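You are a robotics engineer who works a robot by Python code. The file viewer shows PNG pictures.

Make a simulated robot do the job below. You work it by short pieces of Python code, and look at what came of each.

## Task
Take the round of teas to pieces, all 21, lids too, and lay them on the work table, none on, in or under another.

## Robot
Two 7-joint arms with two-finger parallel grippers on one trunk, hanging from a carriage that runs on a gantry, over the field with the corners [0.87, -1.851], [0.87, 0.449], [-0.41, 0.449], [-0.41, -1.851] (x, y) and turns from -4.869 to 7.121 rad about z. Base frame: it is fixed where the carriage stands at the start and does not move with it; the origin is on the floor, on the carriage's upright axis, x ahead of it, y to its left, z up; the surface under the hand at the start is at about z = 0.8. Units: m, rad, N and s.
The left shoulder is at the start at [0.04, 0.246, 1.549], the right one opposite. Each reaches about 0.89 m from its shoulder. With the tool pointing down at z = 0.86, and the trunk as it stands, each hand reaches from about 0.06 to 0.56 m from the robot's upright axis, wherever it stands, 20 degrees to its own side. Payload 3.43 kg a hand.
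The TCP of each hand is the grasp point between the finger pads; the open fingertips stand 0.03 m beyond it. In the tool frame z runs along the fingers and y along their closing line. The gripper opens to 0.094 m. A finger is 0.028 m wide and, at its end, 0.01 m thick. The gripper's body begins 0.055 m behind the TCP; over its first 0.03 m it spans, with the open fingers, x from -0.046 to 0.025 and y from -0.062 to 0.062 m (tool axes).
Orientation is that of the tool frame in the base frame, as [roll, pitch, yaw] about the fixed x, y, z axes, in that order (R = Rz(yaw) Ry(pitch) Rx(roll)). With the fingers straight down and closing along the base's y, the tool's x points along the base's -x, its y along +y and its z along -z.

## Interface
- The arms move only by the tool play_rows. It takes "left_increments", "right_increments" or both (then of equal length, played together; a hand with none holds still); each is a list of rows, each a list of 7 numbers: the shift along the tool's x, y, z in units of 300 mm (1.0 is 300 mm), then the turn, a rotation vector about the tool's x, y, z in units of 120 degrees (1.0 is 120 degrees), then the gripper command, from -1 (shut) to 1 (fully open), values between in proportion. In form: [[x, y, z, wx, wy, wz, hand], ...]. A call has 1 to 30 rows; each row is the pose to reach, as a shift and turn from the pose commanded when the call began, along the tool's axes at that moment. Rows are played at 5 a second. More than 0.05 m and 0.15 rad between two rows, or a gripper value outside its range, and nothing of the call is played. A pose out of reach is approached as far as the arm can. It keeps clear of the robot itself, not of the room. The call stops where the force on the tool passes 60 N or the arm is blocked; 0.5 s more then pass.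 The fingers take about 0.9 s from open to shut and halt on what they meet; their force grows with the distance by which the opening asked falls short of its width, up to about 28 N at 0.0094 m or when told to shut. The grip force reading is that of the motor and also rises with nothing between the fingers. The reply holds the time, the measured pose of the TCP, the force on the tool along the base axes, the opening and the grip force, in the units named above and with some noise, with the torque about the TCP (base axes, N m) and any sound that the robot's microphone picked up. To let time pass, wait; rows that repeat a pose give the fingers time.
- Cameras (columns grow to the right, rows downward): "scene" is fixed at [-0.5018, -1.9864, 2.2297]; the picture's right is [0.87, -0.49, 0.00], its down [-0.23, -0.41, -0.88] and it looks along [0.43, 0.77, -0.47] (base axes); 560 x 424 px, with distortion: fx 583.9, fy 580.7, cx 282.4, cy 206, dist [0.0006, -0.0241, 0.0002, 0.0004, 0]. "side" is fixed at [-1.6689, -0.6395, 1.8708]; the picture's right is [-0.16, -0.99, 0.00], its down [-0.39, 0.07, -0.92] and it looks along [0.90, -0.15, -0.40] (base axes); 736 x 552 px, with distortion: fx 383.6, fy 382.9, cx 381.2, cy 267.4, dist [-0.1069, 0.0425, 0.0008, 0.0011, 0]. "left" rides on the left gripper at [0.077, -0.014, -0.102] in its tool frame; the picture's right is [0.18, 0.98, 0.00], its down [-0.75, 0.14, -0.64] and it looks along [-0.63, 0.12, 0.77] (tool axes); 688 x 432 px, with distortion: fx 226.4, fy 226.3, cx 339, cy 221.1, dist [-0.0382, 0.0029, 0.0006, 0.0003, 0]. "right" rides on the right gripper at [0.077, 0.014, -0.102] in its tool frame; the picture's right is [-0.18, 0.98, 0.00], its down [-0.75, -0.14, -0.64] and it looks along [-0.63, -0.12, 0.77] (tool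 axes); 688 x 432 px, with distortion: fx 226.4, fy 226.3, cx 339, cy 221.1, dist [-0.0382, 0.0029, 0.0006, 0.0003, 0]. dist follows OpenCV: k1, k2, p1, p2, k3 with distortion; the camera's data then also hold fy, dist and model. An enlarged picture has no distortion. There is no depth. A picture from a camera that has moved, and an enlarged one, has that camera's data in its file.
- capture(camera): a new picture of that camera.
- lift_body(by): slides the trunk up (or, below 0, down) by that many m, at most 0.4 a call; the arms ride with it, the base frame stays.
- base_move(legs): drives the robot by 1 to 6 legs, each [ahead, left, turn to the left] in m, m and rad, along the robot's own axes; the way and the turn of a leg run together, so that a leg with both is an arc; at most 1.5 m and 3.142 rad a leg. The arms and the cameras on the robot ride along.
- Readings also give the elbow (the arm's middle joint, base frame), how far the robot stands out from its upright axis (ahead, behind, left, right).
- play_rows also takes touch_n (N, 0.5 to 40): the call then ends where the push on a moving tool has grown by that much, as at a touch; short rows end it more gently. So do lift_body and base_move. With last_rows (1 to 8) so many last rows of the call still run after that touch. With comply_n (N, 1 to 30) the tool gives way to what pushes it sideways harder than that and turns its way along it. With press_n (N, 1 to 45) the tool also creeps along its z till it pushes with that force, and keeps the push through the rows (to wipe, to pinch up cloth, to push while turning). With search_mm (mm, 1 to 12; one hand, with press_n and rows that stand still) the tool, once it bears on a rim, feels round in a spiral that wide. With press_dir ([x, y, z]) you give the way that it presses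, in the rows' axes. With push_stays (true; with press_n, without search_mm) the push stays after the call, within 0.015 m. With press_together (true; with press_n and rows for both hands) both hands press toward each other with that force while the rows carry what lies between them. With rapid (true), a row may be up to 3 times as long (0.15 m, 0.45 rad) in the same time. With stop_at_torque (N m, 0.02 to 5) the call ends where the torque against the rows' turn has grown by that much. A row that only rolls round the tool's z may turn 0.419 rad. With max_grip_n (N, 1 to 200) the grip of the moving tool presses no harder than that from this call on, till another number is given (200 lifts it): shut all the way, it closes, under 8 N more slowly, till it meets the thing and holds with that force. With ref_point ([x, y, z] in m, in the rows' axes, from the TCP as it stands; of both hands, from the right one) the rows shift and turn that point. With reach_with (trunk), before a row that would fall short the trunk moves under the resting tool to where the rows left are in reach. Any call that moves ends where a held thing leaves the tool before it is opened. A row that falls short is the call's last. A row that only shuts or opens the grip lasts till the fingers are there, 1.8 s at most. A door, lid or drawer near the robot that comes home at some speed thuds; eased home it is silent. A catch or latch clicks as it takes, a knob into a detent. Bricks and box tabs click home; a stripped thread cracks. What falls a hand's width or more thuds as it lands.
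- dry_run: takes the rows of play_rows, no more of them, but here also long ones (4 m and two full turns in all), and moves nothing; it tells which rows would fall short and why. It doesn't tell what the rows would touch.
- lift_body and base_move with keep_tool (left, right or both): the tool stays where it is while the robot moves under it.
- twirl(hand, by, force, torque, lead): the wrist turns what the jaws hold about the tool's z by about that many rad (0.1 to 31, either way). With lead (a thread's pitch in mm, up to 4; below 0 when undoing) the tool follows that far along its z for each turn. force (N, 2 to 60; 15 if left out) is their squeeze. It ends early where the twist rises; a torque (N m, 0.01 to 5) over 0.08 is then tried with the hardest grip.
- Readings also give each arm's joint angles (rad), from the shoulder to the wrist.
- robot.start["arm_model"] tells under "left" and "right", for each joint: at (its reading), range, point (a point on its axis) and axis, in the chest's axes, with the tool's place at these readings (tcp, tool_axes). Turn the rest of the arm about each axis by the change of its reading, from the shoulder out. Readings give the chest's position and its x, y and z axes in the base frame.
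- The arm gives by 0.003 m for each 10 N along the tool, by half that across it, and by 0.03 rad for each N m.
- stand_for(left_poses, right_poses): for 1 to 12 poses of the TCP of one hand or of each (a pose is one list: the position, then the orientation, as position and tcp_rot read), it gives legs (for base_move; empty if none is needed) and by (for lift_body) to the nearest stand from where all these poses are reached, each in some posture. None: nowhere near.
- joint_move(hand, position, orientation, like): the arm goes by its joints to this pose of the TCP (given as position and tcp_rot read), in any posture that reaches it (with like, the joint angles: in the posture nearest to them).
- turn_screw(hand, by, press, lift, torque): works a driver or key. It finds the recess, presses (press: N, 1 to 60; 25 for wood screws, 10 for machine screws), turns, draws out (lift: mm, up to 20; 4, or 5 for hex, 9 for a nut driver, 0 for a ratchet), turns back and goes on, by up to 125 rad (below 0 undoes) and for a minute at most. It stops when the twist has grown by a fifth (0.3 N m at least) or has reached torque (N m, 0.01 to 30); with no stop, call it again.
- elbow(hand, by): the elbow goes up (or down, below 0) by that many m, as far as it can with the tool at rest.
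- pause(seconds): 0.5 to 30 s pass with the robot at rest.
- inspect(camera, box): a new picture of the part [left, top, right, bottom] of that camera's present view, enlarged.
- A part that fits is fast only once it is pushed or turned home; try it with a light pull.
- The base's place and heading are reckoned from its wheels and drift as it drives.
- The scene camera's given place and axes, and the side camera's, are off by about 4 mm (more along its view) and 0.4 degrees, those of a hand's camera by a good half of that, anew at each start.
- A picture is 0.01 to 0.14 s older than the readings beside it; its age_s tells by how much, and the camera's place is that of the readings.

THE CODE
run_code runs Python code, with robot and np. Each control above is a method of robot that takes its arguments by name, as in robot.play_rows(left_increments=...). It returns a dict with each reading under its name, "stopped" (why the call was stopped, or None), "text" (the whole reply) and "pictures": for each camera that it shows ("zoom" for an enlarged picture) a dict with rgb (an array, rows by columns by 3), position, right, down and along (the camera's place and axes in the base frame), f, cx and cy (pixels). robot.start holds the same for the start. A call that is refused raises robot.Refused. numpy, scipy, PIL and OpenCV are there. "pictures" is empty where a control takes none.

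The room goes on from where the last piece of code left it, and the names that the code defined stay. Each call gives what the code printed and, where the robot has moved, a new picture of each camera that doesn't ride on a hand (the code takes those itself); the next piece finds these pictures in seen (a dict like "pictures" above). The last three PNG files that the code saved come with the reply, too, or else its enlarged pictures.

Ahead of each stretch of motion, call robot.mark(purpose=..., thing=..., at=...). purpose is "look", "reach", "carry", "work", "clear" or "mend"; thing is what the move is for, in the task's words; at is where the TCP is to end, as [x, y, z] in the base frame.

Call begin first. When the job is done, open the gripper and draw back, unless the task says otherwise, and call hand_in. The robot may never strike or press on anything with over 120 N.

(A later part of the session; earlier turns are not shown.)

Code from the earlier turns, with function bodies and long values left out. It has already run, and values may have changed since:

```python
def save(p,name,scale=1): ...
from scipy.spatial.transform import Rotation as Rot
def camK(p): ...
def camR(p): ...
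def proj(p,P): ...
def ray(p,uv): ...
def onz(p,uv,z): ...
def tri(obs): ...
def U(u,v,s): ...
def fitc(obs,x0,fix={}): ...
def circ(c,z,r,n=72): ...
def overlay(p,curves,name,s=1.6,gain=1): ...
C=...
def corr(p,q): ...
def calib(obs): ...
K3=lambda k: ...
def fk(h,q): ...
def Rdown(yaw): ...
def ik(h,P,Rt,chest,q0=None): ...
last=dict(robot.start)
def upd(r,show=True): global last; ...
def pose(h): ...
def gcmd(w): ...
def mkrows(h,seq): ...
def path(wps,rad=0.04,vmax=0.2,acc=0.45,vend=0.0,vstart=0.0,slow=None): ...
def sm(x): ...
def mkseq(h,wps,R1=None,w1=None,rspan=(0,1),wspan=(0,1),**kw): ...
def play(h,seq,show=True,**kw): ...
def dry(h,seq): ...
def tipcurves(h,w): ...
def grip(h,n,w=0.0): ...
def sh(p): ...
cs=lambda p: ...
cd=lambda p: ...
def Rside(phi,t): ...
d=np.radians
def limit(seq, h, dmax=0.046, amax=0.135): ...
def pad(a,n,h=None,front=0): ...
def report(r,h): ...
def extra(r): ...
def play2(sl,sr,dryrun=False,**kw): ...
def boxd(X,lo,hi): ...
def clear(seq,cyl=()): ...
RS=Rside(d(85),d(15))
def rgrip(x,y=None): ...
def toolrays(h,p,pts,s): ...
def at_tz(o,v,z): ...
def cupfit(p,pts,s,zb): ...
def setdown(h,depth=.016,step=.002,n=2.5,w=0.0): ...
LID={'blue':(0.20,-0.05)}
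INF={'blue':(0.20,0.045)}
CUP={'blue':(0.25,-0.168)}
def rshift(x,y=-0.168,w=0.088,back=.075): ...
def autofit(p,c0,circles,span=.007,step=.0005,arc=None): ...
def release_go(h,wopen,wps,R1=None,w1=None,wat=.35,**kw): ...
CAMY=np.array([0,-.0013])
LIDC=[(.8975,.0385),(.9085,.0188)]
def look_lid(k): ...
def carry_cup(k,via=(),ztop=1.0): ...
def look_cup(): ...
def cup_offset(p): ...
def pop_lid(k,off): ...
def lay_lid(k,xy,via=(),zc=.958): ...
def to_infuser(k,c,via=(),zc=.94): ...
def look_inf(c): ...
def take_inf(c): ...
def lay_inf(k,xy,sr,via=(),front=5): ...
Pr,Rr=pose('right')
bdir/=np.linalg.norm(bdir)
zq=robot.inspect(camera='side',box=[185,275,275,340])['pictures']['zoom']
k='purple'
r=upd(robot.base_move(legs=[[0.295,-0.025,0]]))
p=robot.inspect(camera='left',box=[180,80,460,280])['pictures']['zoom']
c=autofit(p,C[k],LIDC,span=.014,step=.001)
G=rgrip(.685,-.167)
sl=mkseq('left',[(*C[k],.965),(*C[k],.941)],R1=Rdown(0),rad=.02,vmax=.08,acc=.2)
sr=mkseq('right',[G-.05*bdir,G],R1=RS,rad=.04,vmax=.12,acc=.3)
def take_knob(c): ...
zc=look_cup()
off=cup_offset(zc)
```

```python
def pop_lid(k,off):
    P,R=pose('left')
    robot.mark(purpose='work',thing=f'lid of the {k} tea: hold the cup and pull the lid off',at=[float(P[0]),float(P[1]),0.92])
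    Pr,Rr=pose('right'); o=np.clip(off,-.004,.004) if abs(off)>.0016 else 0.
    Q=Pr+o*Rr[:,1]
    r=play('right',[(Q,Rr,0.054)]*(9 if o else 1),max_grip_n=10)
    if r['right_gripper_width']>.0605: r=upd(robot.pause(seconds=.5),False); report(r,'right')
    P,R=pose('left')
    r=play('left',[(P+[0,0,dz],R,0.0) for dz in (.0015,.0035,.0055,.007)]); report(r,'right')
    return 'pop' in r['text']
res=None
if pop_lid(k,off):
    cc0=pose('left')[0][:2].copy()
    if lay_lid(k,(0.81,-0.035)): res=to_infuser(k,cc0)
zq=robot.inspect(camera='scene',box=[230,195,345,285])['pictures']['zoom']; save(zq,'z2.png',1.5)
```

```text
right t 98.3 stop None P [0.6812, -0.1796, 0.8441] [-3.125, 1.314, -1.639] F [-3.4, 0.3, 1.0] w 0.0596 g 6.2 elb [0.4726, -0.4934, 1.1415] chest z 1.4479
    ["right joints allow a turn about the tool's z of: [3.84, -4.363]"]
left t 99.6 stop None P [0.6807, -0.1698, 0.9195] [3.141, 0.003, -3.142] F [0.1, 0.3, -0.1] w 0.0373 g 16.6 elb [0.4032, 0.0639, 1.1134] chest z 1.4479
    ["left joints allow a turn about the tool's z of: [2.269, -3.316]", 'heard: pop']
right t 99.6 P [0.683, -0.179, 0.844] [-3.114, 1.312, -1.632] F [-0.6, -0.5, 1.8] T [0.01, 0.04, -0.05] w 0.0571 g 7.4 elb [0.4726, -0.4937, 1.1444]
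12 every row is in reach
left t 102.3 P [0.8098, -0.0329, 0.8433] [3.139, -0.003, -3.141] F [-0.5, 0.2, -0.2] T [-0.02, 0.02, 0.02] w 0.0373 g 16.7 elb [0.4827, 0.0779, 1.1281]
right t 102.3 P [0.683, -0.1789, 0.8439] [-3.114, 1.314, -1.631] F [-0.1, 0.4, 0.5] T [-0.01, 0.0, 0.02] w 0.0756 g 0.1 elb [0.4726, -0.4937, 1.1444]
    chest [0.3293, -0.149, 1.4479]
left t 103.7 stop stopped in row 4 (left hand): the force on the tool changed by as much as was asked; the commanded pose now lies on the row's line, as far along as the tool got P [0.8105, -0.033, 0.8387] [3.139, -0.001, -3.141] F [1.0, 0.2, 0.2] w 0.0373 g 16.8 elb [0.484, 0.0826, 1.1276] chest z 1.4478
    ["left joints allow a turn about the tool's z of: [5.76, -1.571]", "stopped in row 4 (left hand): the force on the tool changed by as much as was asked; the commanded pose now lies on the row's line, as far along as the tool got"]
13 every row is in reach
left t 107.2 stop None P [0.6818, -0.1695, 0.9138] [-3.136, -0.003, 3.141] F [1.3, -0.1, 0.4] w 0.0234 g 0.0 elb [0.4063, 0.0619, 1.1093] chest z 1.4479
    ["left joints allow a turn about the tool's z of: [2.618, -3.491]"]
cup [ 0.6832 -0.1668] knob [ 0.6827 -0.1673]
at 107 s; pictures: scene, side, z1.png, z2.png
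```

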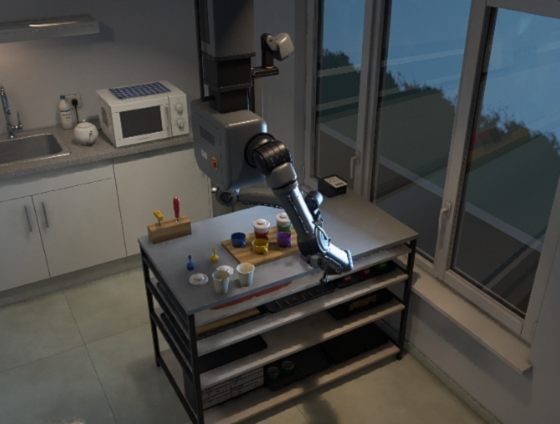

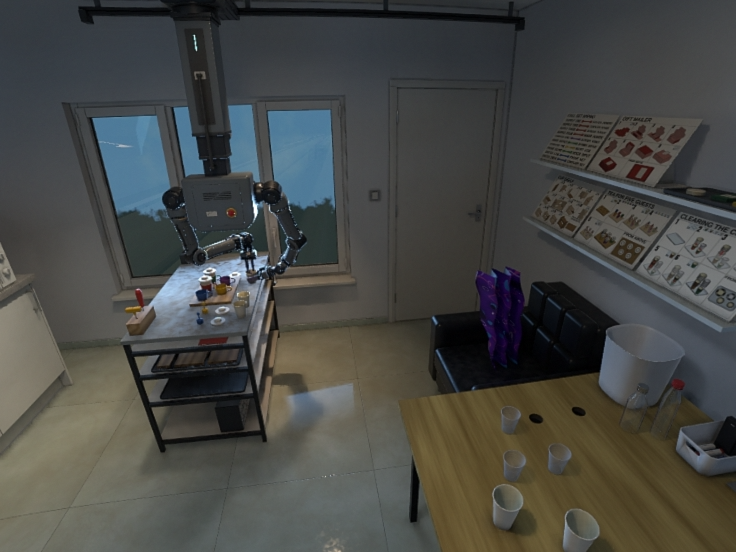

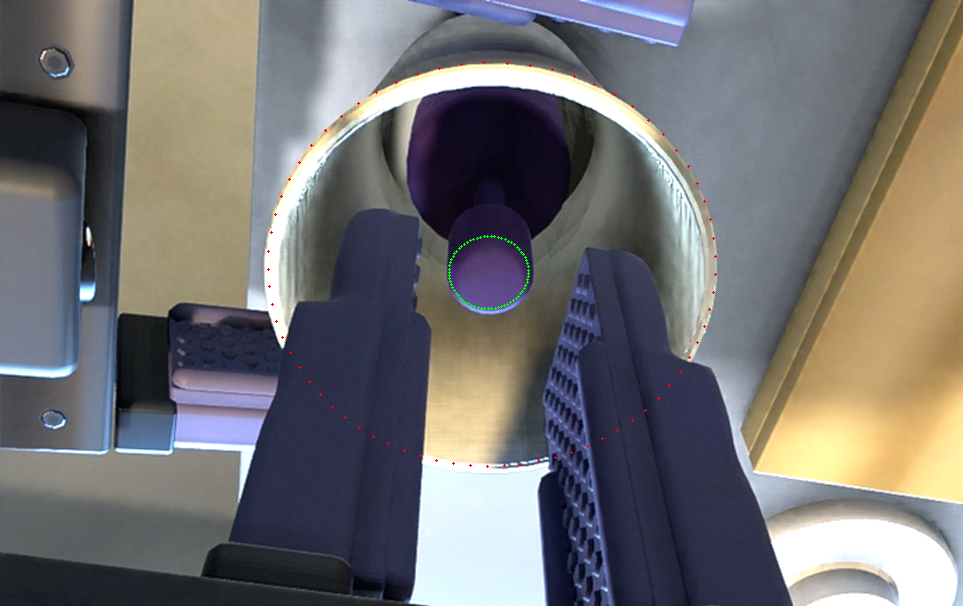

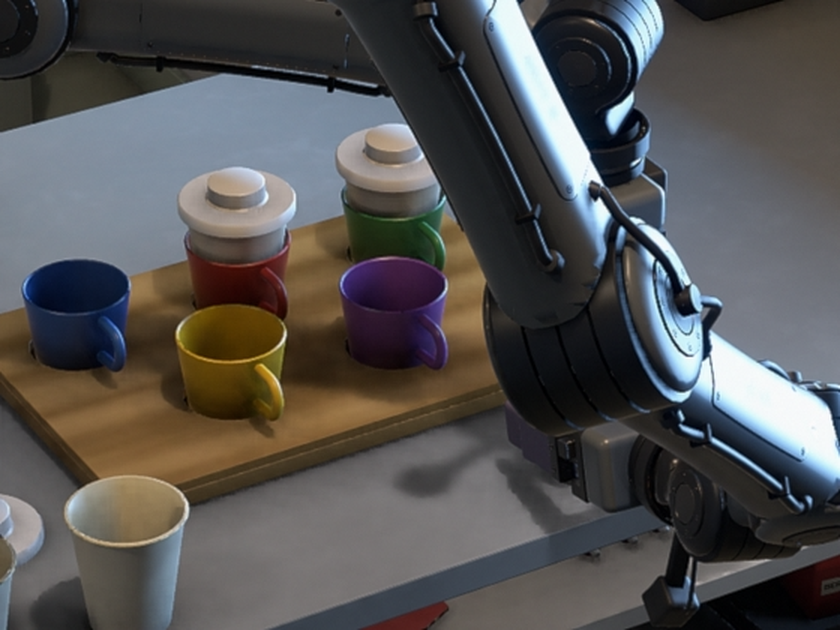

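```python
def to_lid(k,via=()):
    robot.mark(purpose='reach',thing=f'lid of the {k} tea',at=[*map(float,C[k]),0.93])
    P,R=pose('left')
    sl=release_go('left',0.034,[(P[0],P[1],.975),*via,(*C[k],.98),(*C[k],.95)],R1=Rdown(0),w1=.054,rad=[.035]+[.05]*len(via)+[.03],vmax=.2,acc=.35)
    t=dry('left',sl); print(len(sl),t)
    if 'every row' not in t: return None
    play('left',sl); return look_lid(k)
cy=None
if take_inf(res[1]+[.0005,0]):
    sr=rshift(.579,-.167); print(clear(sr,[(.683,-.168,.033,.876)]))
    if lay_inf(k,(0.805,0.15),sr):
        k='green'; C[k]=C[k]+[0,.002]; cy=to_lid(k)
zq=robot.inspect(camera='side',box=[175,250,275,335])['pictures']['zoom']; save(zq,'z2.png',1.3)
```

```text
left t 108.8 stop None P [0.6806, -0.1696, 0.8886] [3.14, 0.003, -3.139] F [-0.5, -0.1, -1.6] w 0.0234 g 0.1 elb [0.4077, 0.0694, 1.1107] chest z 1.4479
    ["left joints allow a turn about the tool's z of: [6.283, -2.618]"]
left t 110.0 stop None P [0.6807, -0.1695, 0.8886] [3.14, 0.003, -3.139] F [0.4, 0.9, -0.6] w 0.0142 g 6.9 elb [0.4089, 0.0672, 1.1087] chest z 1.4479
    ["left joints allow a turn about the tool's z of: [6.283, -2.618]"]
[0.014 0.013 0.019 0.022 0.022 0.022 0.022 0.022 0.022 0.014 0.011 0.011 0.011]
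18 18 every row is in reach
left t 113.9 P [0.8071, 0.1509, 0.8896] [-3.139, -0.001, -3.14] F [0.2, 0.8, -0.1] T [0.0, -0.02, -0.01] w 0.0142 g 6.6 elb [0.4488, 0.1134, 1.1185]
right t 113.9 P [0.5776, -0.1796, 0.8433] [3.128, 1.31, -1.673] F [0.3, 0.7, -0.5] T [0.03, -0.02, -0.01] w 0.088 g 0.1 elb [0.3819, -0.5278, 1.1351]
    chest [0.3293, -0.1489, 1.4474]
left t 115.3 stop stopped in row 4 (left hand): the force on the tool changed by as much as was asked; the commanded pose now lies on the row's line, as far along as the tool got P [0.807, 0.1509, 0.8847] [-3.139, 0.001, -3.14] F [-0.4, -0.1, 0.3] w 0.0141 g 6.5 elb [0.4523, 0.1156, 1.1148] chest z 1.4474
    ["left joints allow a turn about the tool's z of: [4.712, -4.014]", "stopped in row 4 (left hand): the force on the tool changed by as much as was asked; the commanded pose now lies on the row's line, as far along as the tool got"]
11 left hand would fall short: row 6, 7, 8 (row 6: the arm would meet the robot's body; short by 0.012 m and 0.0 rad; another posture of the arm reaches the last pose; with reach_with the robot looks for a place from which the rows are in reach)
at 115 s; pictures: scene, side, z2.png
```

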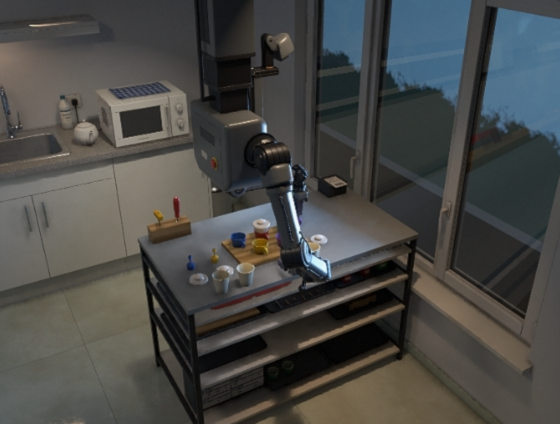

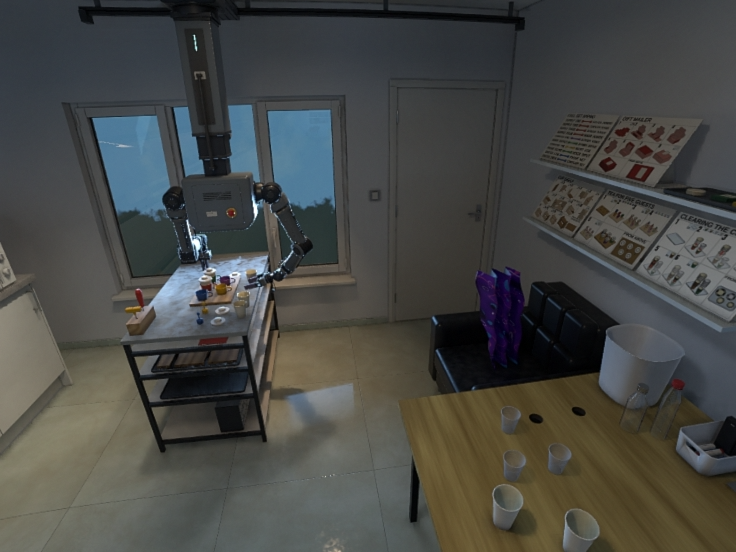

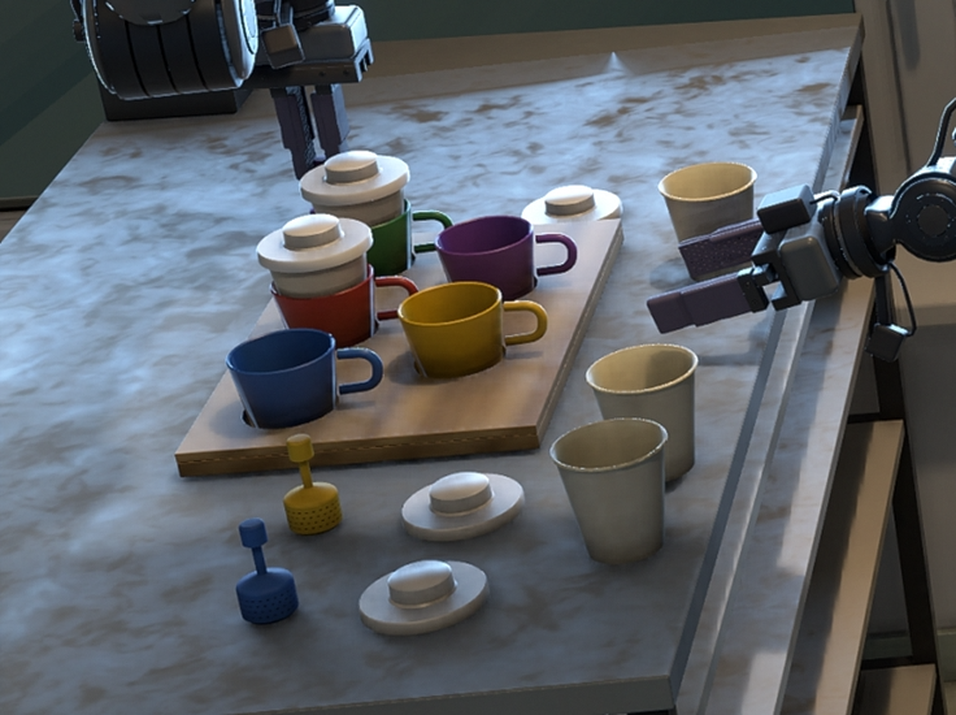

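```python
print(last['left_joint angles'])
P,R=pose('left')
for z,v in [(.975,.12),(.96,.2),(.96,.12),(.952,.15)]:
    sl=release_go('left',0.034,[(P[0],P[1],z),(*C[k],z+.003),(*C[k],.949)],R1=Rdown(0),w1=.054,rad=[.035,.02],vmax=v,acc=.35)
    print(z,v,len(sl),dry('left',sl))
print(dry('left',mkseq('left',[(P[0],P[1],.955),(*C[k],.955),(*C[k],.93),(*C[k],1.005),(.579,-.168,.995),(.579,-.168,.91)],R1=Rdown(0),rad=.01,vmax=.2)))
```

```text
[0.155, 0.033, 0.159, 1.377, -0.286, -1.536, 0.124]
0.975 0.12 13 left hand would fall short: row 7, 8, 9, 10 (row 7: the arm would meet the robot's body; short by 0.022 m and 0.0 rad; another posture of the arm reaches the last pose; with reach_with the robot looks for a place from which the rows are in reach)
0.96 0.2 10 every row is in reach
0.96 0.12 12 every row is in reach
0.952 0.15 11 every row is in reach
left hand would fall short: row 13, 14, 15, 16, 17, 18, 19 (row 13: joint 5, 7 at its end (1 is at the shoulder); short by 0.04 m and 0.0 rad; another posture of the arm reaches the last pose; with reach_with the robot looks for a place from which the rows are in reach)
at 115 s; pictures: scene, side
```

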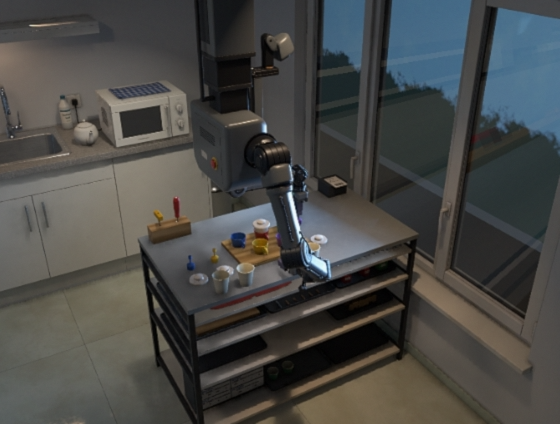

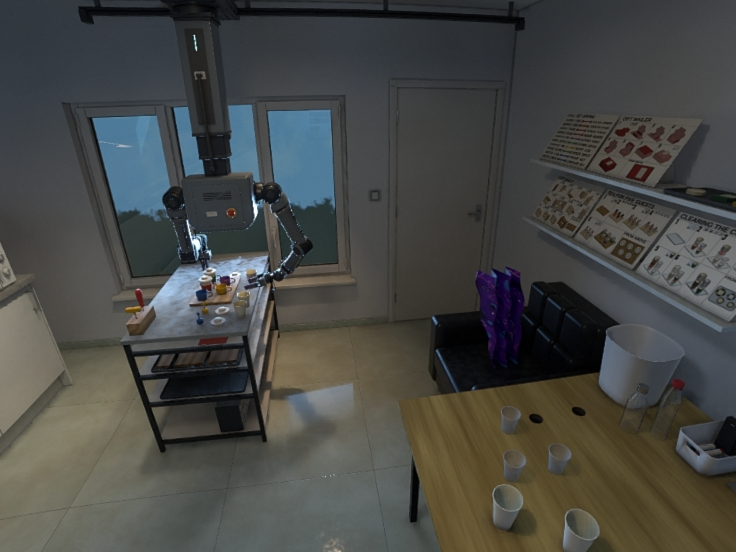

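```python
def chain(h,parts):
    # plans several legs in a row without moving (for dry runs)
    global last
    keep=dict(last); out=[]
    try:
        for wps,R1,kw in parts:
            s=limit(mkseq(h,wps,R1=R1,**kw),h,amax=.148); out+=s
            last=dict(last); last[h+'_position']=list(s[-1][0]); last[h+'_tcp_rot']=list(Rot.from_matrix(s[-1][1]).as_euler('xyz'))
    finally: last=keep
    return out
for yaw,yaw2 in ((0,0),(20,0),(30,0),(30,30),(-30,0),(-30,-30)):
    s=chain('left',[([(P[0],P[1],.962),(*C[k],.962),(*C[k],.93)],Rdown(d(yaw)),dict(rad=[.035,.02],vmax=.2)),
                    ([(*C[k],1.0),(.579,-.168,.995),(.579,-.168,.912)],Rdown(d(yaw2)),dict(rad=[.028,.045],vmax=.2,rspan=(.25,.8)))])
    print(yaw,yaw2,len(s),dry('left',s[:30]))
```

```text
0 0 23 left hand would fall short: row 16, 17, 18, 19, 20, 21, 22, 23 (row 16: joint 5, 7 at its end (1 is at the shoulder); short by 0.026 m and 0.0 rad; another posture of the arm reaches the last pose; with reach_with the robot looks for a place from which the rows are in reach)
20 0 23 every row is in reach
30 0 23 every row is in reach
30 30 23 every row is in reach
-30 0 23 left hand would fall short: row 17, 18, 19, 20, 21, 22 (row 17: joint 5, 7 at its end (1 is at the shoulder); short by 0.006 m and 0.017 rad; another posture of the arm reaches the last pose; with reach_with the robot looks for a place from which the rows are in reach)
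-30 -30 23 every row is in reach
at 115 s; pictures: scene, side
```

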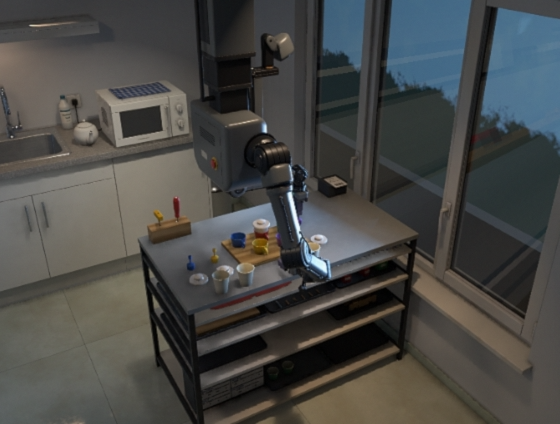

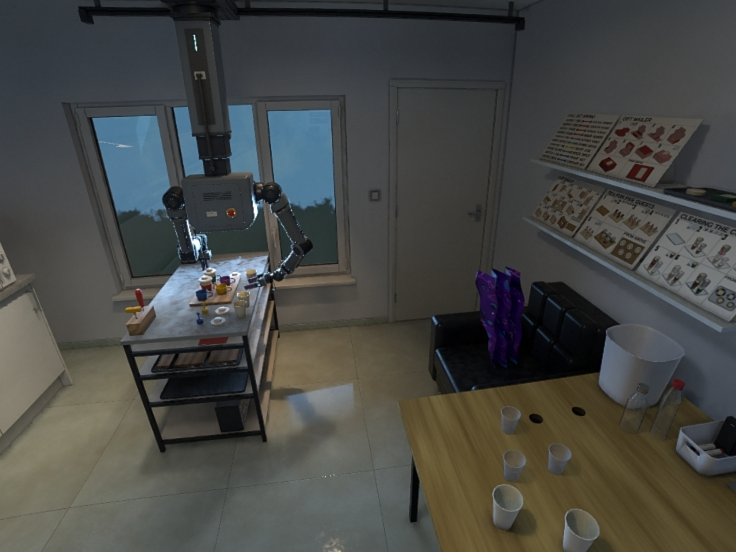

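```python
RL=Rdown(d(30)); CAMY=-.0013*RL[:2,1]
def to_lid(k,via=(),z=.965):
    robot.mark(purpose='reach',thing=f'lid of the {k} tea',at=[*map(float,C[k]),0.93])
    P,R=pose('left')
    sl=limit(release_go('left',0.034,[(P[0],P[1],z),*via,(*C[k],z+.002),(*C[k],.949)],R1=RL,rspan=(.15,.9),w1=.054,rad=[.03]+[.05]*len(via)+[.02],vmax=.17,acc=.35),'left',amax=.148)
    t=dry('left',sl); print(len(sl),t)
    if 'every row' not in t: return None
    play('left',sl); return look_lid(k)
def take_knob(c):
    sl=mkseq('left',[(*c,.94),(*c,.9305)],R1=RL,rad=.004,vmax=.025)
    r=play('left',sl,touch_n=3); r=grip('left',16); return 0.035<r['left_gripper_width']<0.040
def carry_cup(k,via=(),ztop=1.0):
    Pr,Rr=pose('right'); A=Pr+.012*Rr[:,2]; CUP[k]=(float(A[0]),float(A[1]))
    robot.mark(purpose='carry',thing=f'lidded cup of the {k} tea',at=[*CUP[k],0.911])
    P,R=pose('left')
    sl=mkseq('left',[(P[0],P[1],ztop+.003),*via,(A[0],A[1],.997),(A[0],A[1],.916)],R1=RL,rad=[.026]+[.06]*len(via)+[.045],vmax=.18,acc=.3)
    t=dry('left',sl); print(len(sl),t)
    if 'every row' not in t: return False
    r=play('left',sl)
    if r['stopped']: return False
    P,R=pose('left'); e=A[:2]-P[:2]
    sl=[(np.array([*(P[:2]+e*min(1,(i+1)/2)),P[2]-.002*(i+1)]),RL,0.0) for i in range(6)]
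    r=play('left',sl,touch_n=2.5); return True
def lay_lid(k,xy,via=(),zc=.958):
    LID[k]=xy
    robot.mark(purpose='carry',thing=f'lid of the {k} tea',at=[*xy,0.84])
    P,R=pose('left'); Pr,Rr=pose('right')
    sl=mkseq('left',[(P[0],P[1],zc),*via,(*xy,zc-.008),(*xy,0.845)],R1=RL,rad=[.025]+[.05]*len(via)+[.05],vmax=.19,acc=.35)
    sr=[(Pr,Rr,0.061),(Pr,Rr,0.067),(Pr,Rr,0.076)]
    t=play2(sl,sr,dryrun=True); print(len(sl),t)
    if 'short' in t: return False
    r=play2(sl,sr)
    if r['stopped']: return False
    setdown('left',depth=.012); return True
def to_infuser(k,c,via=(),zc=.94):
    robot.mark(purpose='reach',thing=f'infuser of the {k} tea',at=[*map(float,c),0.888])
    P,R=pose('left')
    sl=release_go('left',0.052,[(P[0],P[1],zc-.005),*via,(*c,zc),(*c,.913)],R1=RL,w1=.0235,wat=.3,rad=[.045]+[.05]*len(via)+[.025],vmax=.19,acc=.35)
    t=dry('left',sl); print(len(sl),t)
    if 'every row' not in t: return None
    play('left',sl)
    return look_inf(c)
def take_inf(c):
    sl=[(q,R_,0.0235) for q,R_,_ in mkseq('left',[(*c,.905),(*c,.888)],R1=RL,rad=.005,vmax=.025)]
    r=play('left',sl,touch_n=3)
    if r['stopped']: return False
    r=grip('left',8); return 0.012<r['left_gripper_width']<0.016
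def lay_inf(k,xy,sr,via=(),front=5):
    INF[k]=xy
    robot.mark(purpose='carry',thing=f'infuser of the {k} tea',at=[*xy,0.885])
    P,R=pose('left')
    sl=mkseq('left',[(P[0],P[1],.99),*via,(*xy,.98),(*xy,.890)],R1=RL,rad=[.025]+[.05]*len(via)+[.05],vmax=.19,acc=.3)
    sr=pad(sr,0,'right',front=front)
    t=play2(sl,sr,dryrun=True); print(len(sl),len(sr),t)
    if 'short' in t: return False
    r=play2(sl,sr)
    if r['stopped']: return False
    setdown('left',depth=.012,n=2); return True
cy=to_lid(k)
```

```text
11 every row is in reach
left t 118.2 stop None P [0.6932, 0.0923, 0.9487] [3.136, -0.001, -2.618] F [-0.4, -0.1, 0.1] w 0.0541 g 0.0 elb [0.3323, 0.0951, 1.1129] chest z 1.4474
    ["left joints allow a turn about the tool's z of: [2.094, -3.142]"]
green seen at [0.6915 0.0948] was [0.693  0.0938]
at 118 s; pictures: scene, side, z1.png
```

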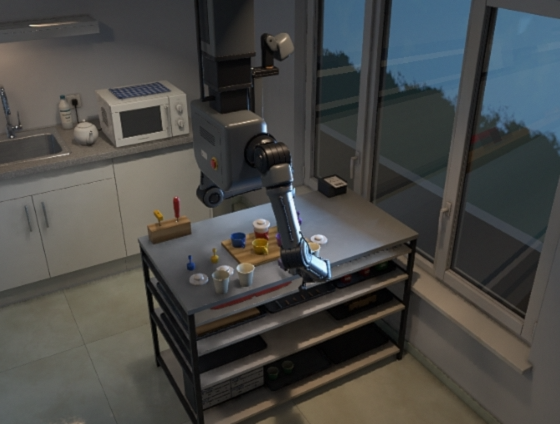

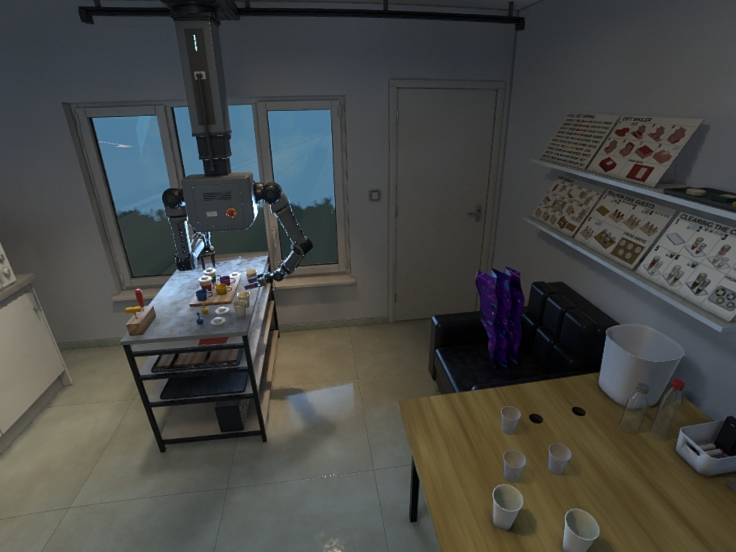

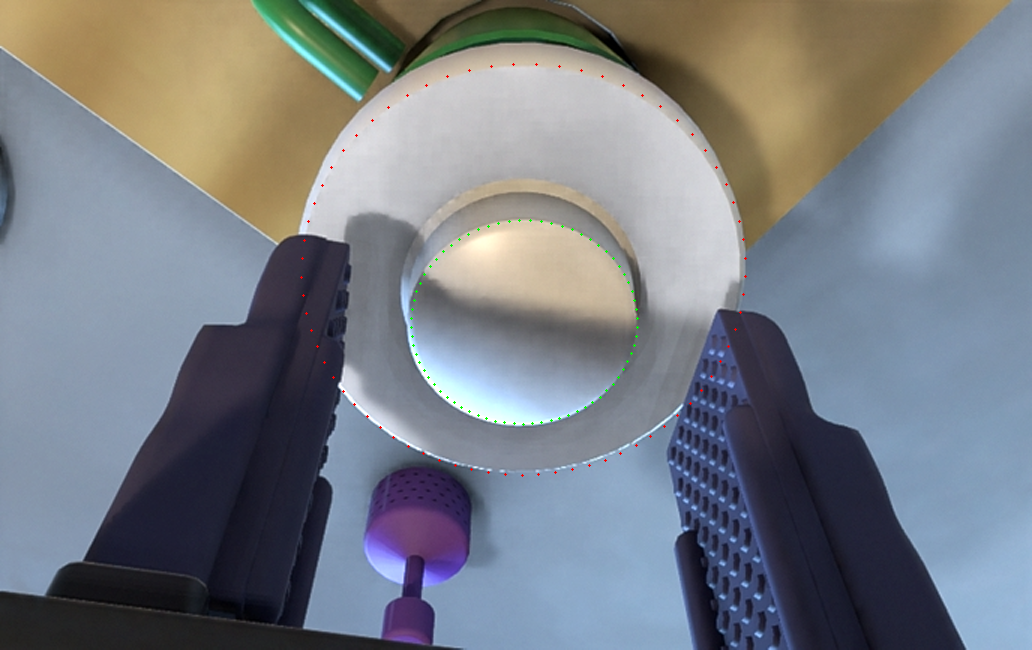

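```python
C[k]=cy
if take_knob(cy): ok=carry_cup(k)
zc=look_cup(); off=cup_offset(zc)
```

```text
left t 119.6 stop None P [0.692, 0.0949, 0.9318] [3.136, -0.001, -2.618] F [-0.6, -0.3, 0.2] w 0.0541 g 0.0 elb [0.33, 0.098, 1.1113] chest z 1.4474
    ["left joints allow a turn about the tool's z of: [2.443, -3.316]"]
left t 121.0 stop None P [0.6919, 0.0937, 0.9317] [-3.139, 0.004, -2.619] F [0.8, 0.1, 0.7] w 0.0373 g 9.3 elb [0.328, 0.0964, 1.1108] chest z 1.4474
    ["left joints allow a turn about the tool's z of: [2.443, -3.316]"]
16 every row is in reach
left t 124.4 stop None P [0.579, -0.1684, 0.9166] [-3.14, -0.003, -2.62] F [0.4, -0.3, -0.6] w 0.0373 g 16.0 elb [0.3515, 0.1152, 1.1094] chest z 1.4474
    ["left joints allow a turn about the tool's z of: [5.411, -2.443]"]
left t 125.5 stop stopped in row 3 (left hand): the force on the tool changed by as much as was asked; the commanded pose now lies on the row's line, as far along as the tool got P [0.5779, -0.1672, 0.9148] [3.141, -0.003, -2.62] F [-0.2, 0.2, 0.6] w 0.0373 g 16.2 elb [0.3502, 0.113, 1.1082] chest z 1.4474
    ["left joints allow a turn about the tool's z of: [5.411, -2.443]", "stopped in row 3 (left hand): the force on the tool changed by as much as was asked; the commanded pose now lies on the row's line, as far along as the tool got"]
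cup offset 0.0022 dr -0.0005
at 126 s; pictures: scene, side, z2.png, z3.png
```

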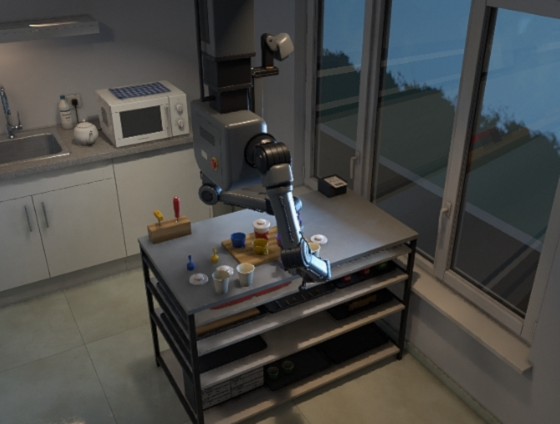

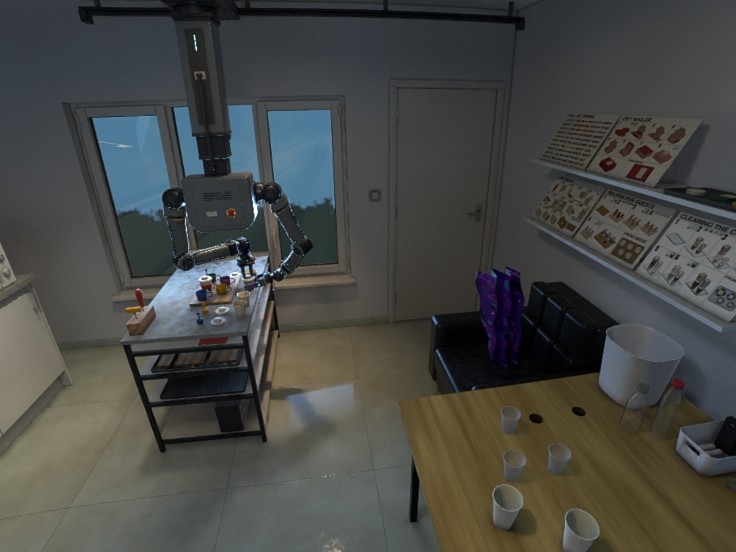

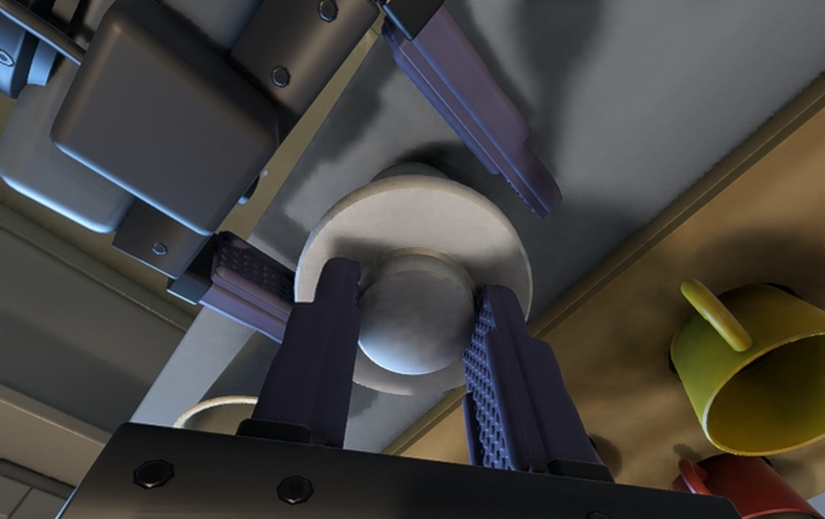

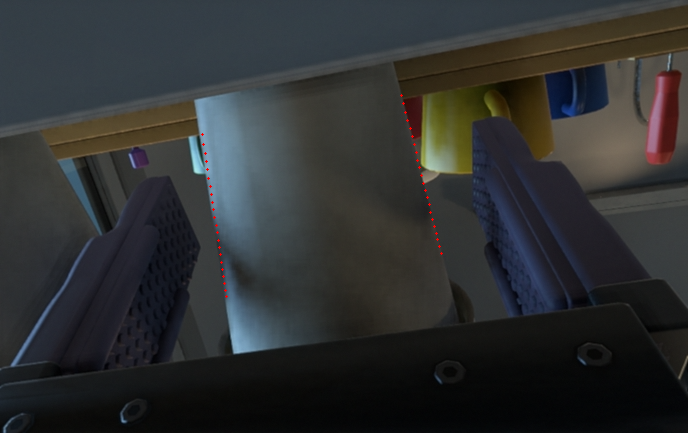

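```python
res=None
if pop_lid(k,0.0):
    cc0=pose('left')[0][:2].copy()
    if lay_lid(k,(0.812,0.068)): res=to_infuser(k,cc0)
zq=robot.inspect(camera='side',box=[175,250,275,335])['pictures']['zoom']; save(zq,'z2.png',1.3)
```

```text
right t 128.0 stop None P [0.5776, -0.1795, 0.8434] [3.131, 1.31, -1.67] F [0.4, -0.1, -0.6] w 0.0614 g 6.0 elb [0.3819, -0.5278, 1.1351] chest z 1.4474
    ["right joints allow a turn about the tool's z of: [3.665, -4.014]"]
right t 128.6 P [0.5776, -0.1793, 0.8436] [3.133, 1.31, -1.672] F [-0.3, 0.0, 0.9] T [-0.01, 0.03, -0.03] w 0.059 g 6.5 elb [0.383, -0.5287, 1.1349]
left t 129.7 stop None P [0.5778, -0.1669, 0.9211] [3.14, -0.003, -2.62] F [0.8, 0.7, -0.4] w 0.0373 g 16.5 elb [0.3475, 0.1135, 1.1095] chest z 1.4474
    ["left joints allow a turn about the tool's z of: [3.142, -2.443]", 'heard: pop']
right t 129.7 P [0.5777, -0.1801, 0.8431] [3.134, 1.312, -1.662] F [0.1, 0.2, 0.2] T [0.01, 0.02, -0.04] w 0.0568 g 6.2 elb [0.3847, -0.5283, 1.1357]
16 every row is in reach
left t 133.2 P [0.8126, 0.0688, 0.8477] [3.139, -0.002, -2.617] F [-0.3, -0.3, 0.0] T [0.0, 0.01, 0.01] w 0.0373 g 16.5 elb [0.4618, 0.0999, 1.1216]
right t 133.2 P [0.5778, -0.1801, 0.8431] [3.133, 1.312, -1.663] F [0.3, 0.1, 0.6] T [0.02, 0.01, 0.01] w 0.0762 g 0.1 elb [0.3847, -0.5283, 1.1357]
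    chest [0.3294, -0.149, 1.4474]
left t 134.5 stop stopped in row 4 (left hand): the force on the tool changed by as much as was asked; the commanded pose now lies on the row's line, as far along as the tool got P [0.8112, 0.0688, 0.8421] [3.139, -0.002, -2.617] F [0.9, 1.2, 0.3] w 0.0373 g 16.6 elb [0.459, 0.099, 1.1201] chest z 1.4474
    ["left joints allow a turn about the tool's z of: [6.109, -1.92]", "stopped in row 4 (left hand): the force on the tool changed by as much as was asked; the commanded pose now lies on the row's line, as far along as the tool got"]
16 every row is in reach
left t 138.5 stop None P [0.5772, -0.168, 0.9126] [-3.135, 0.003, -2.614] F [-1.3, 0.3, -0.9] w 0.0235 g 0.1 elb [0.355, 0.1196, 1.1095] chest z 1.4474
    ["left joints allow a turn about the tool's z of: [5.411, -2.443]"]
cup [ 0.5783 -0.1669] knob [ 0.5773 -0.1669]
at 139 s; pictures: scene, side, z1.png, z2.png
```

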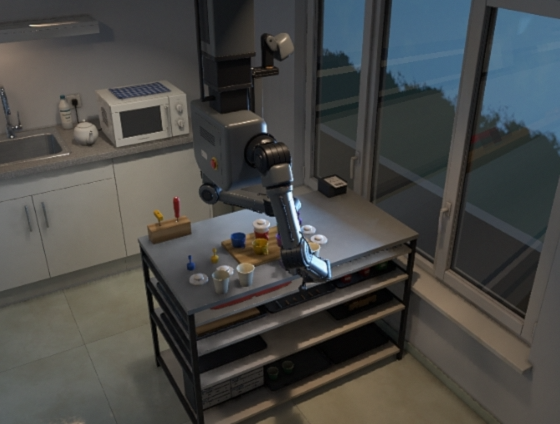

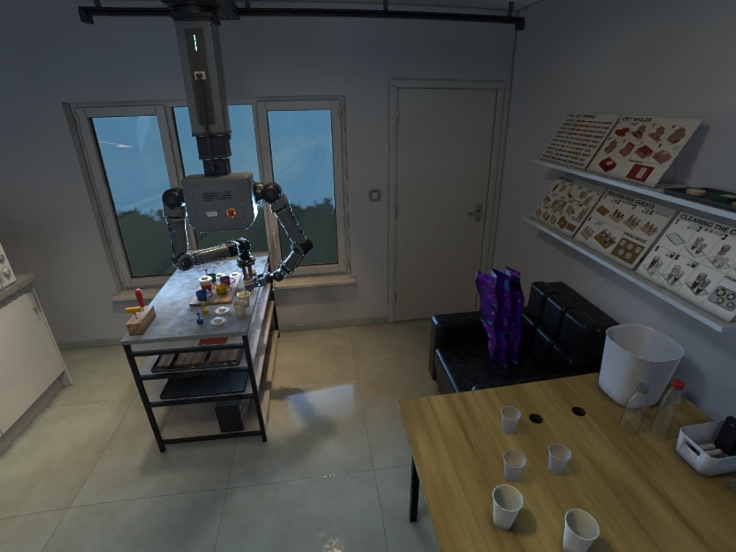

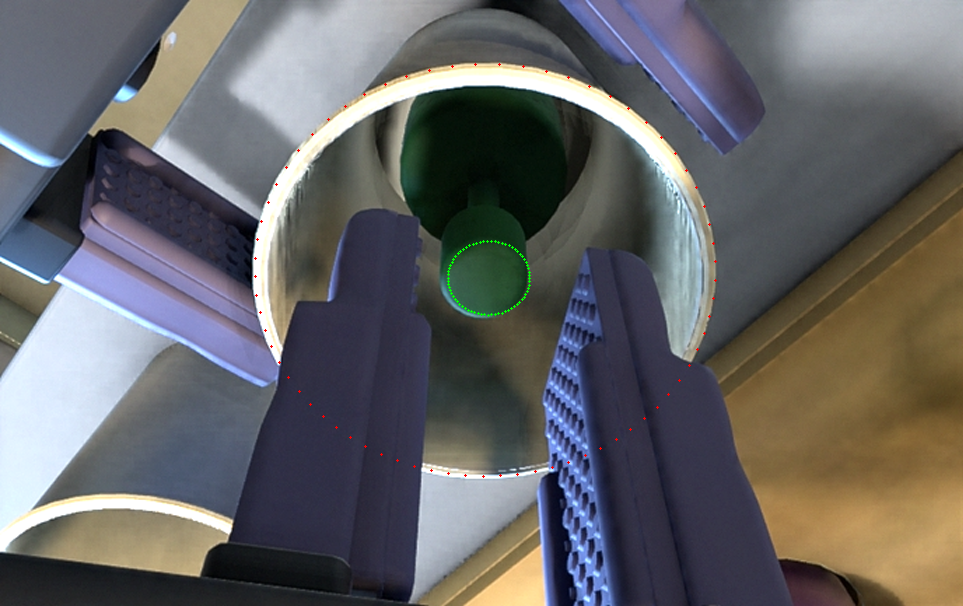

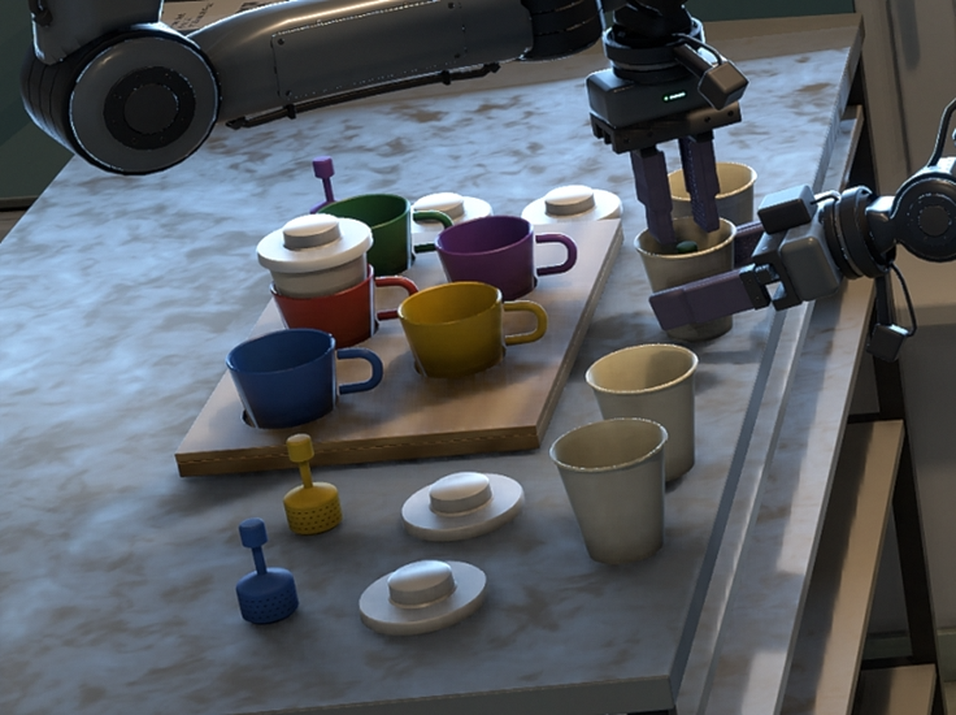

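```python
print(take_inf(res[1]+[.0007,-.0004]))
P,R=pose('left'); C['red']=np.array([.5728,.0935])
I4=(0.715,0.205)
for yaw in (30,50):
    s=chain('left',[([(P[0],P[1],.99),(*I4,.975),(*I4,.886)],Rdown(d(yaw)),dict(rad=[.025,.045],vmax=.2,rspan=(.2,.8))),
                    ([(*I4,.965),(*C['red'],.965),(*C['red'],.93)],Rdown(d(yaw)),dict(rad=[.03,.02],vmax=.2))])
    print(yaw,len(s),dry('left',s[:30]))
    s=chain('left',[([(P[0],P[1],.97),(*C['red'],.965),(*C['red'],.93)],Rdown(d(yaw)),dict(rad=[.03,.02],vmax=.22,acc=.8)),
                    ([(*C['red'],1.0),(.47,-.168,.997),(.47,-.168,.93)],Rdown(d(yaw)),dict(rad=[.026,.045],vmax=.22,acc=.8))])
    print(yaw,len(s),dry('left',s[:30]))
```

```text
left t 140.0 stop None P [0.5798, -0.1659, 0.8866] [3.139, -0.003, -2.622] F [0.2, -0.6, 0.3] w 0.0235 g 0.0 elb [0.3517, 0.1157, 1.109] chest z 1.4474
    ["left joints allow a turn about the tool's z of: [5.585, -2.793]"]
left t 141.4 stop None P [0.5794, -0.1673, 0.8871] [3.139, -0.003, -2.622] F [-1.9, 0.3, -0.2] w 0.0142 g 7.5 elb [0.3517, 0.1157, 1.109] chest z 1.4474
    ["left joints allow a turn about the tool's z of: [5.585, -2.793]"]
True
30 28 every row is in reach
30 22 every row is in reach
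50 28 every row is in reach
50 22 every row is in reach
at 141 s; pictures: scene, side
```

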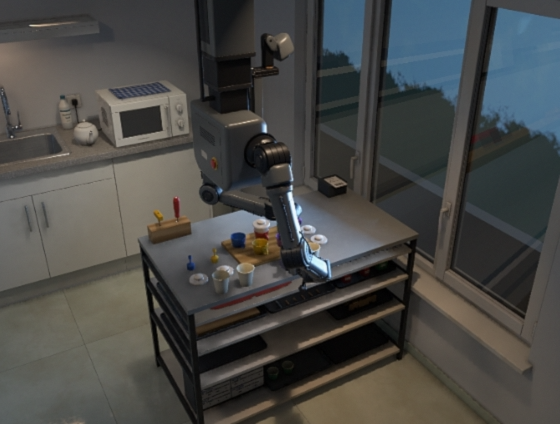

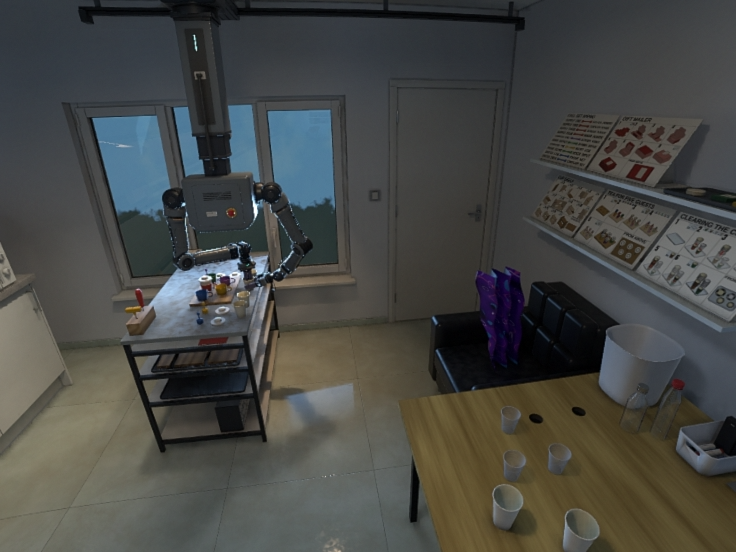

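```python
sr=rshift(.470,-.167); print(clear(sr,[(.578,-.167,.033,.876),(.358,-.171,.033,.876)]))
cy=None
if lay_inf(k,I4,sr):
    k='red'; cy=to_lid(k)
zq=robot.inspect(camera='scene',box=[175,195,345,300])['pictures']['zoom']; save(zq,'z2.png',1.7)
```

```text
[0.014 0.013 0.02  0.022 0.022 0.022 0.022 0.022 0.022 0.018 0.015 0.015 0.015]
19 18 every row is in reach
left t 145.5 P [0.7146, 0.2061, 0.8928] [3.14, 0.004, -2.617] F [0.3, 0.1, -0.2] T [0.03, 0.0, 0.01] w 0.0144 g 7.3 elb [0.3699, 0.0993, 1.1112]
right t 145.5 P [0.4671, -0.1777, 0.8429] [3.133, 1.312, -1.663] F [-0.2, -0.6, 0.5] T [0.0, 0.04, 0.0] w 0.0874 g 0.1 elb [0.3074, -0.5443, 1.1523]
    chest [0.3294, -0.1489, 1.4478]
left t 147.4 stop stopped in row 6 (left hand): the force on the tool changed by as much as was asked; the commanded pose now lies on the row's line, as far along as the tool got P [0.7157, 0.2045, 0.8827] [3.14, 0.004, -2.617] F [0.3, -0.3, -0.7] w 0.0144 g 7.5 elb [0.3689, 0.1017, 1.1105] chest z 1.4478
    ["left joints allow a turn about the tool's z of: [4.538, -4.189]", "stopped in row 6 (left hand): the force on the tool changed by as much as was asked; the commanded pose now lies on the row's line, as far along as the tool got"]
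12 every row is in reach
left t 150.5 stop None P [0.5711, 0.0932, 0.9481] [-3.141, 0.0, -2.616] F [-0.1, 0.2, 0.9] w 0.0543 g 0.0 elb [0.2095, 0.109, 1.1492] chest z 1.4478
    ["left joints allow a turn about the tool's z of: [2.094, -3.142]"]
red seen at [0.5718 0.0935] was [0.5728 0.0935]
at 151 s; pictures: scene, side, z1.png, z2.png
```

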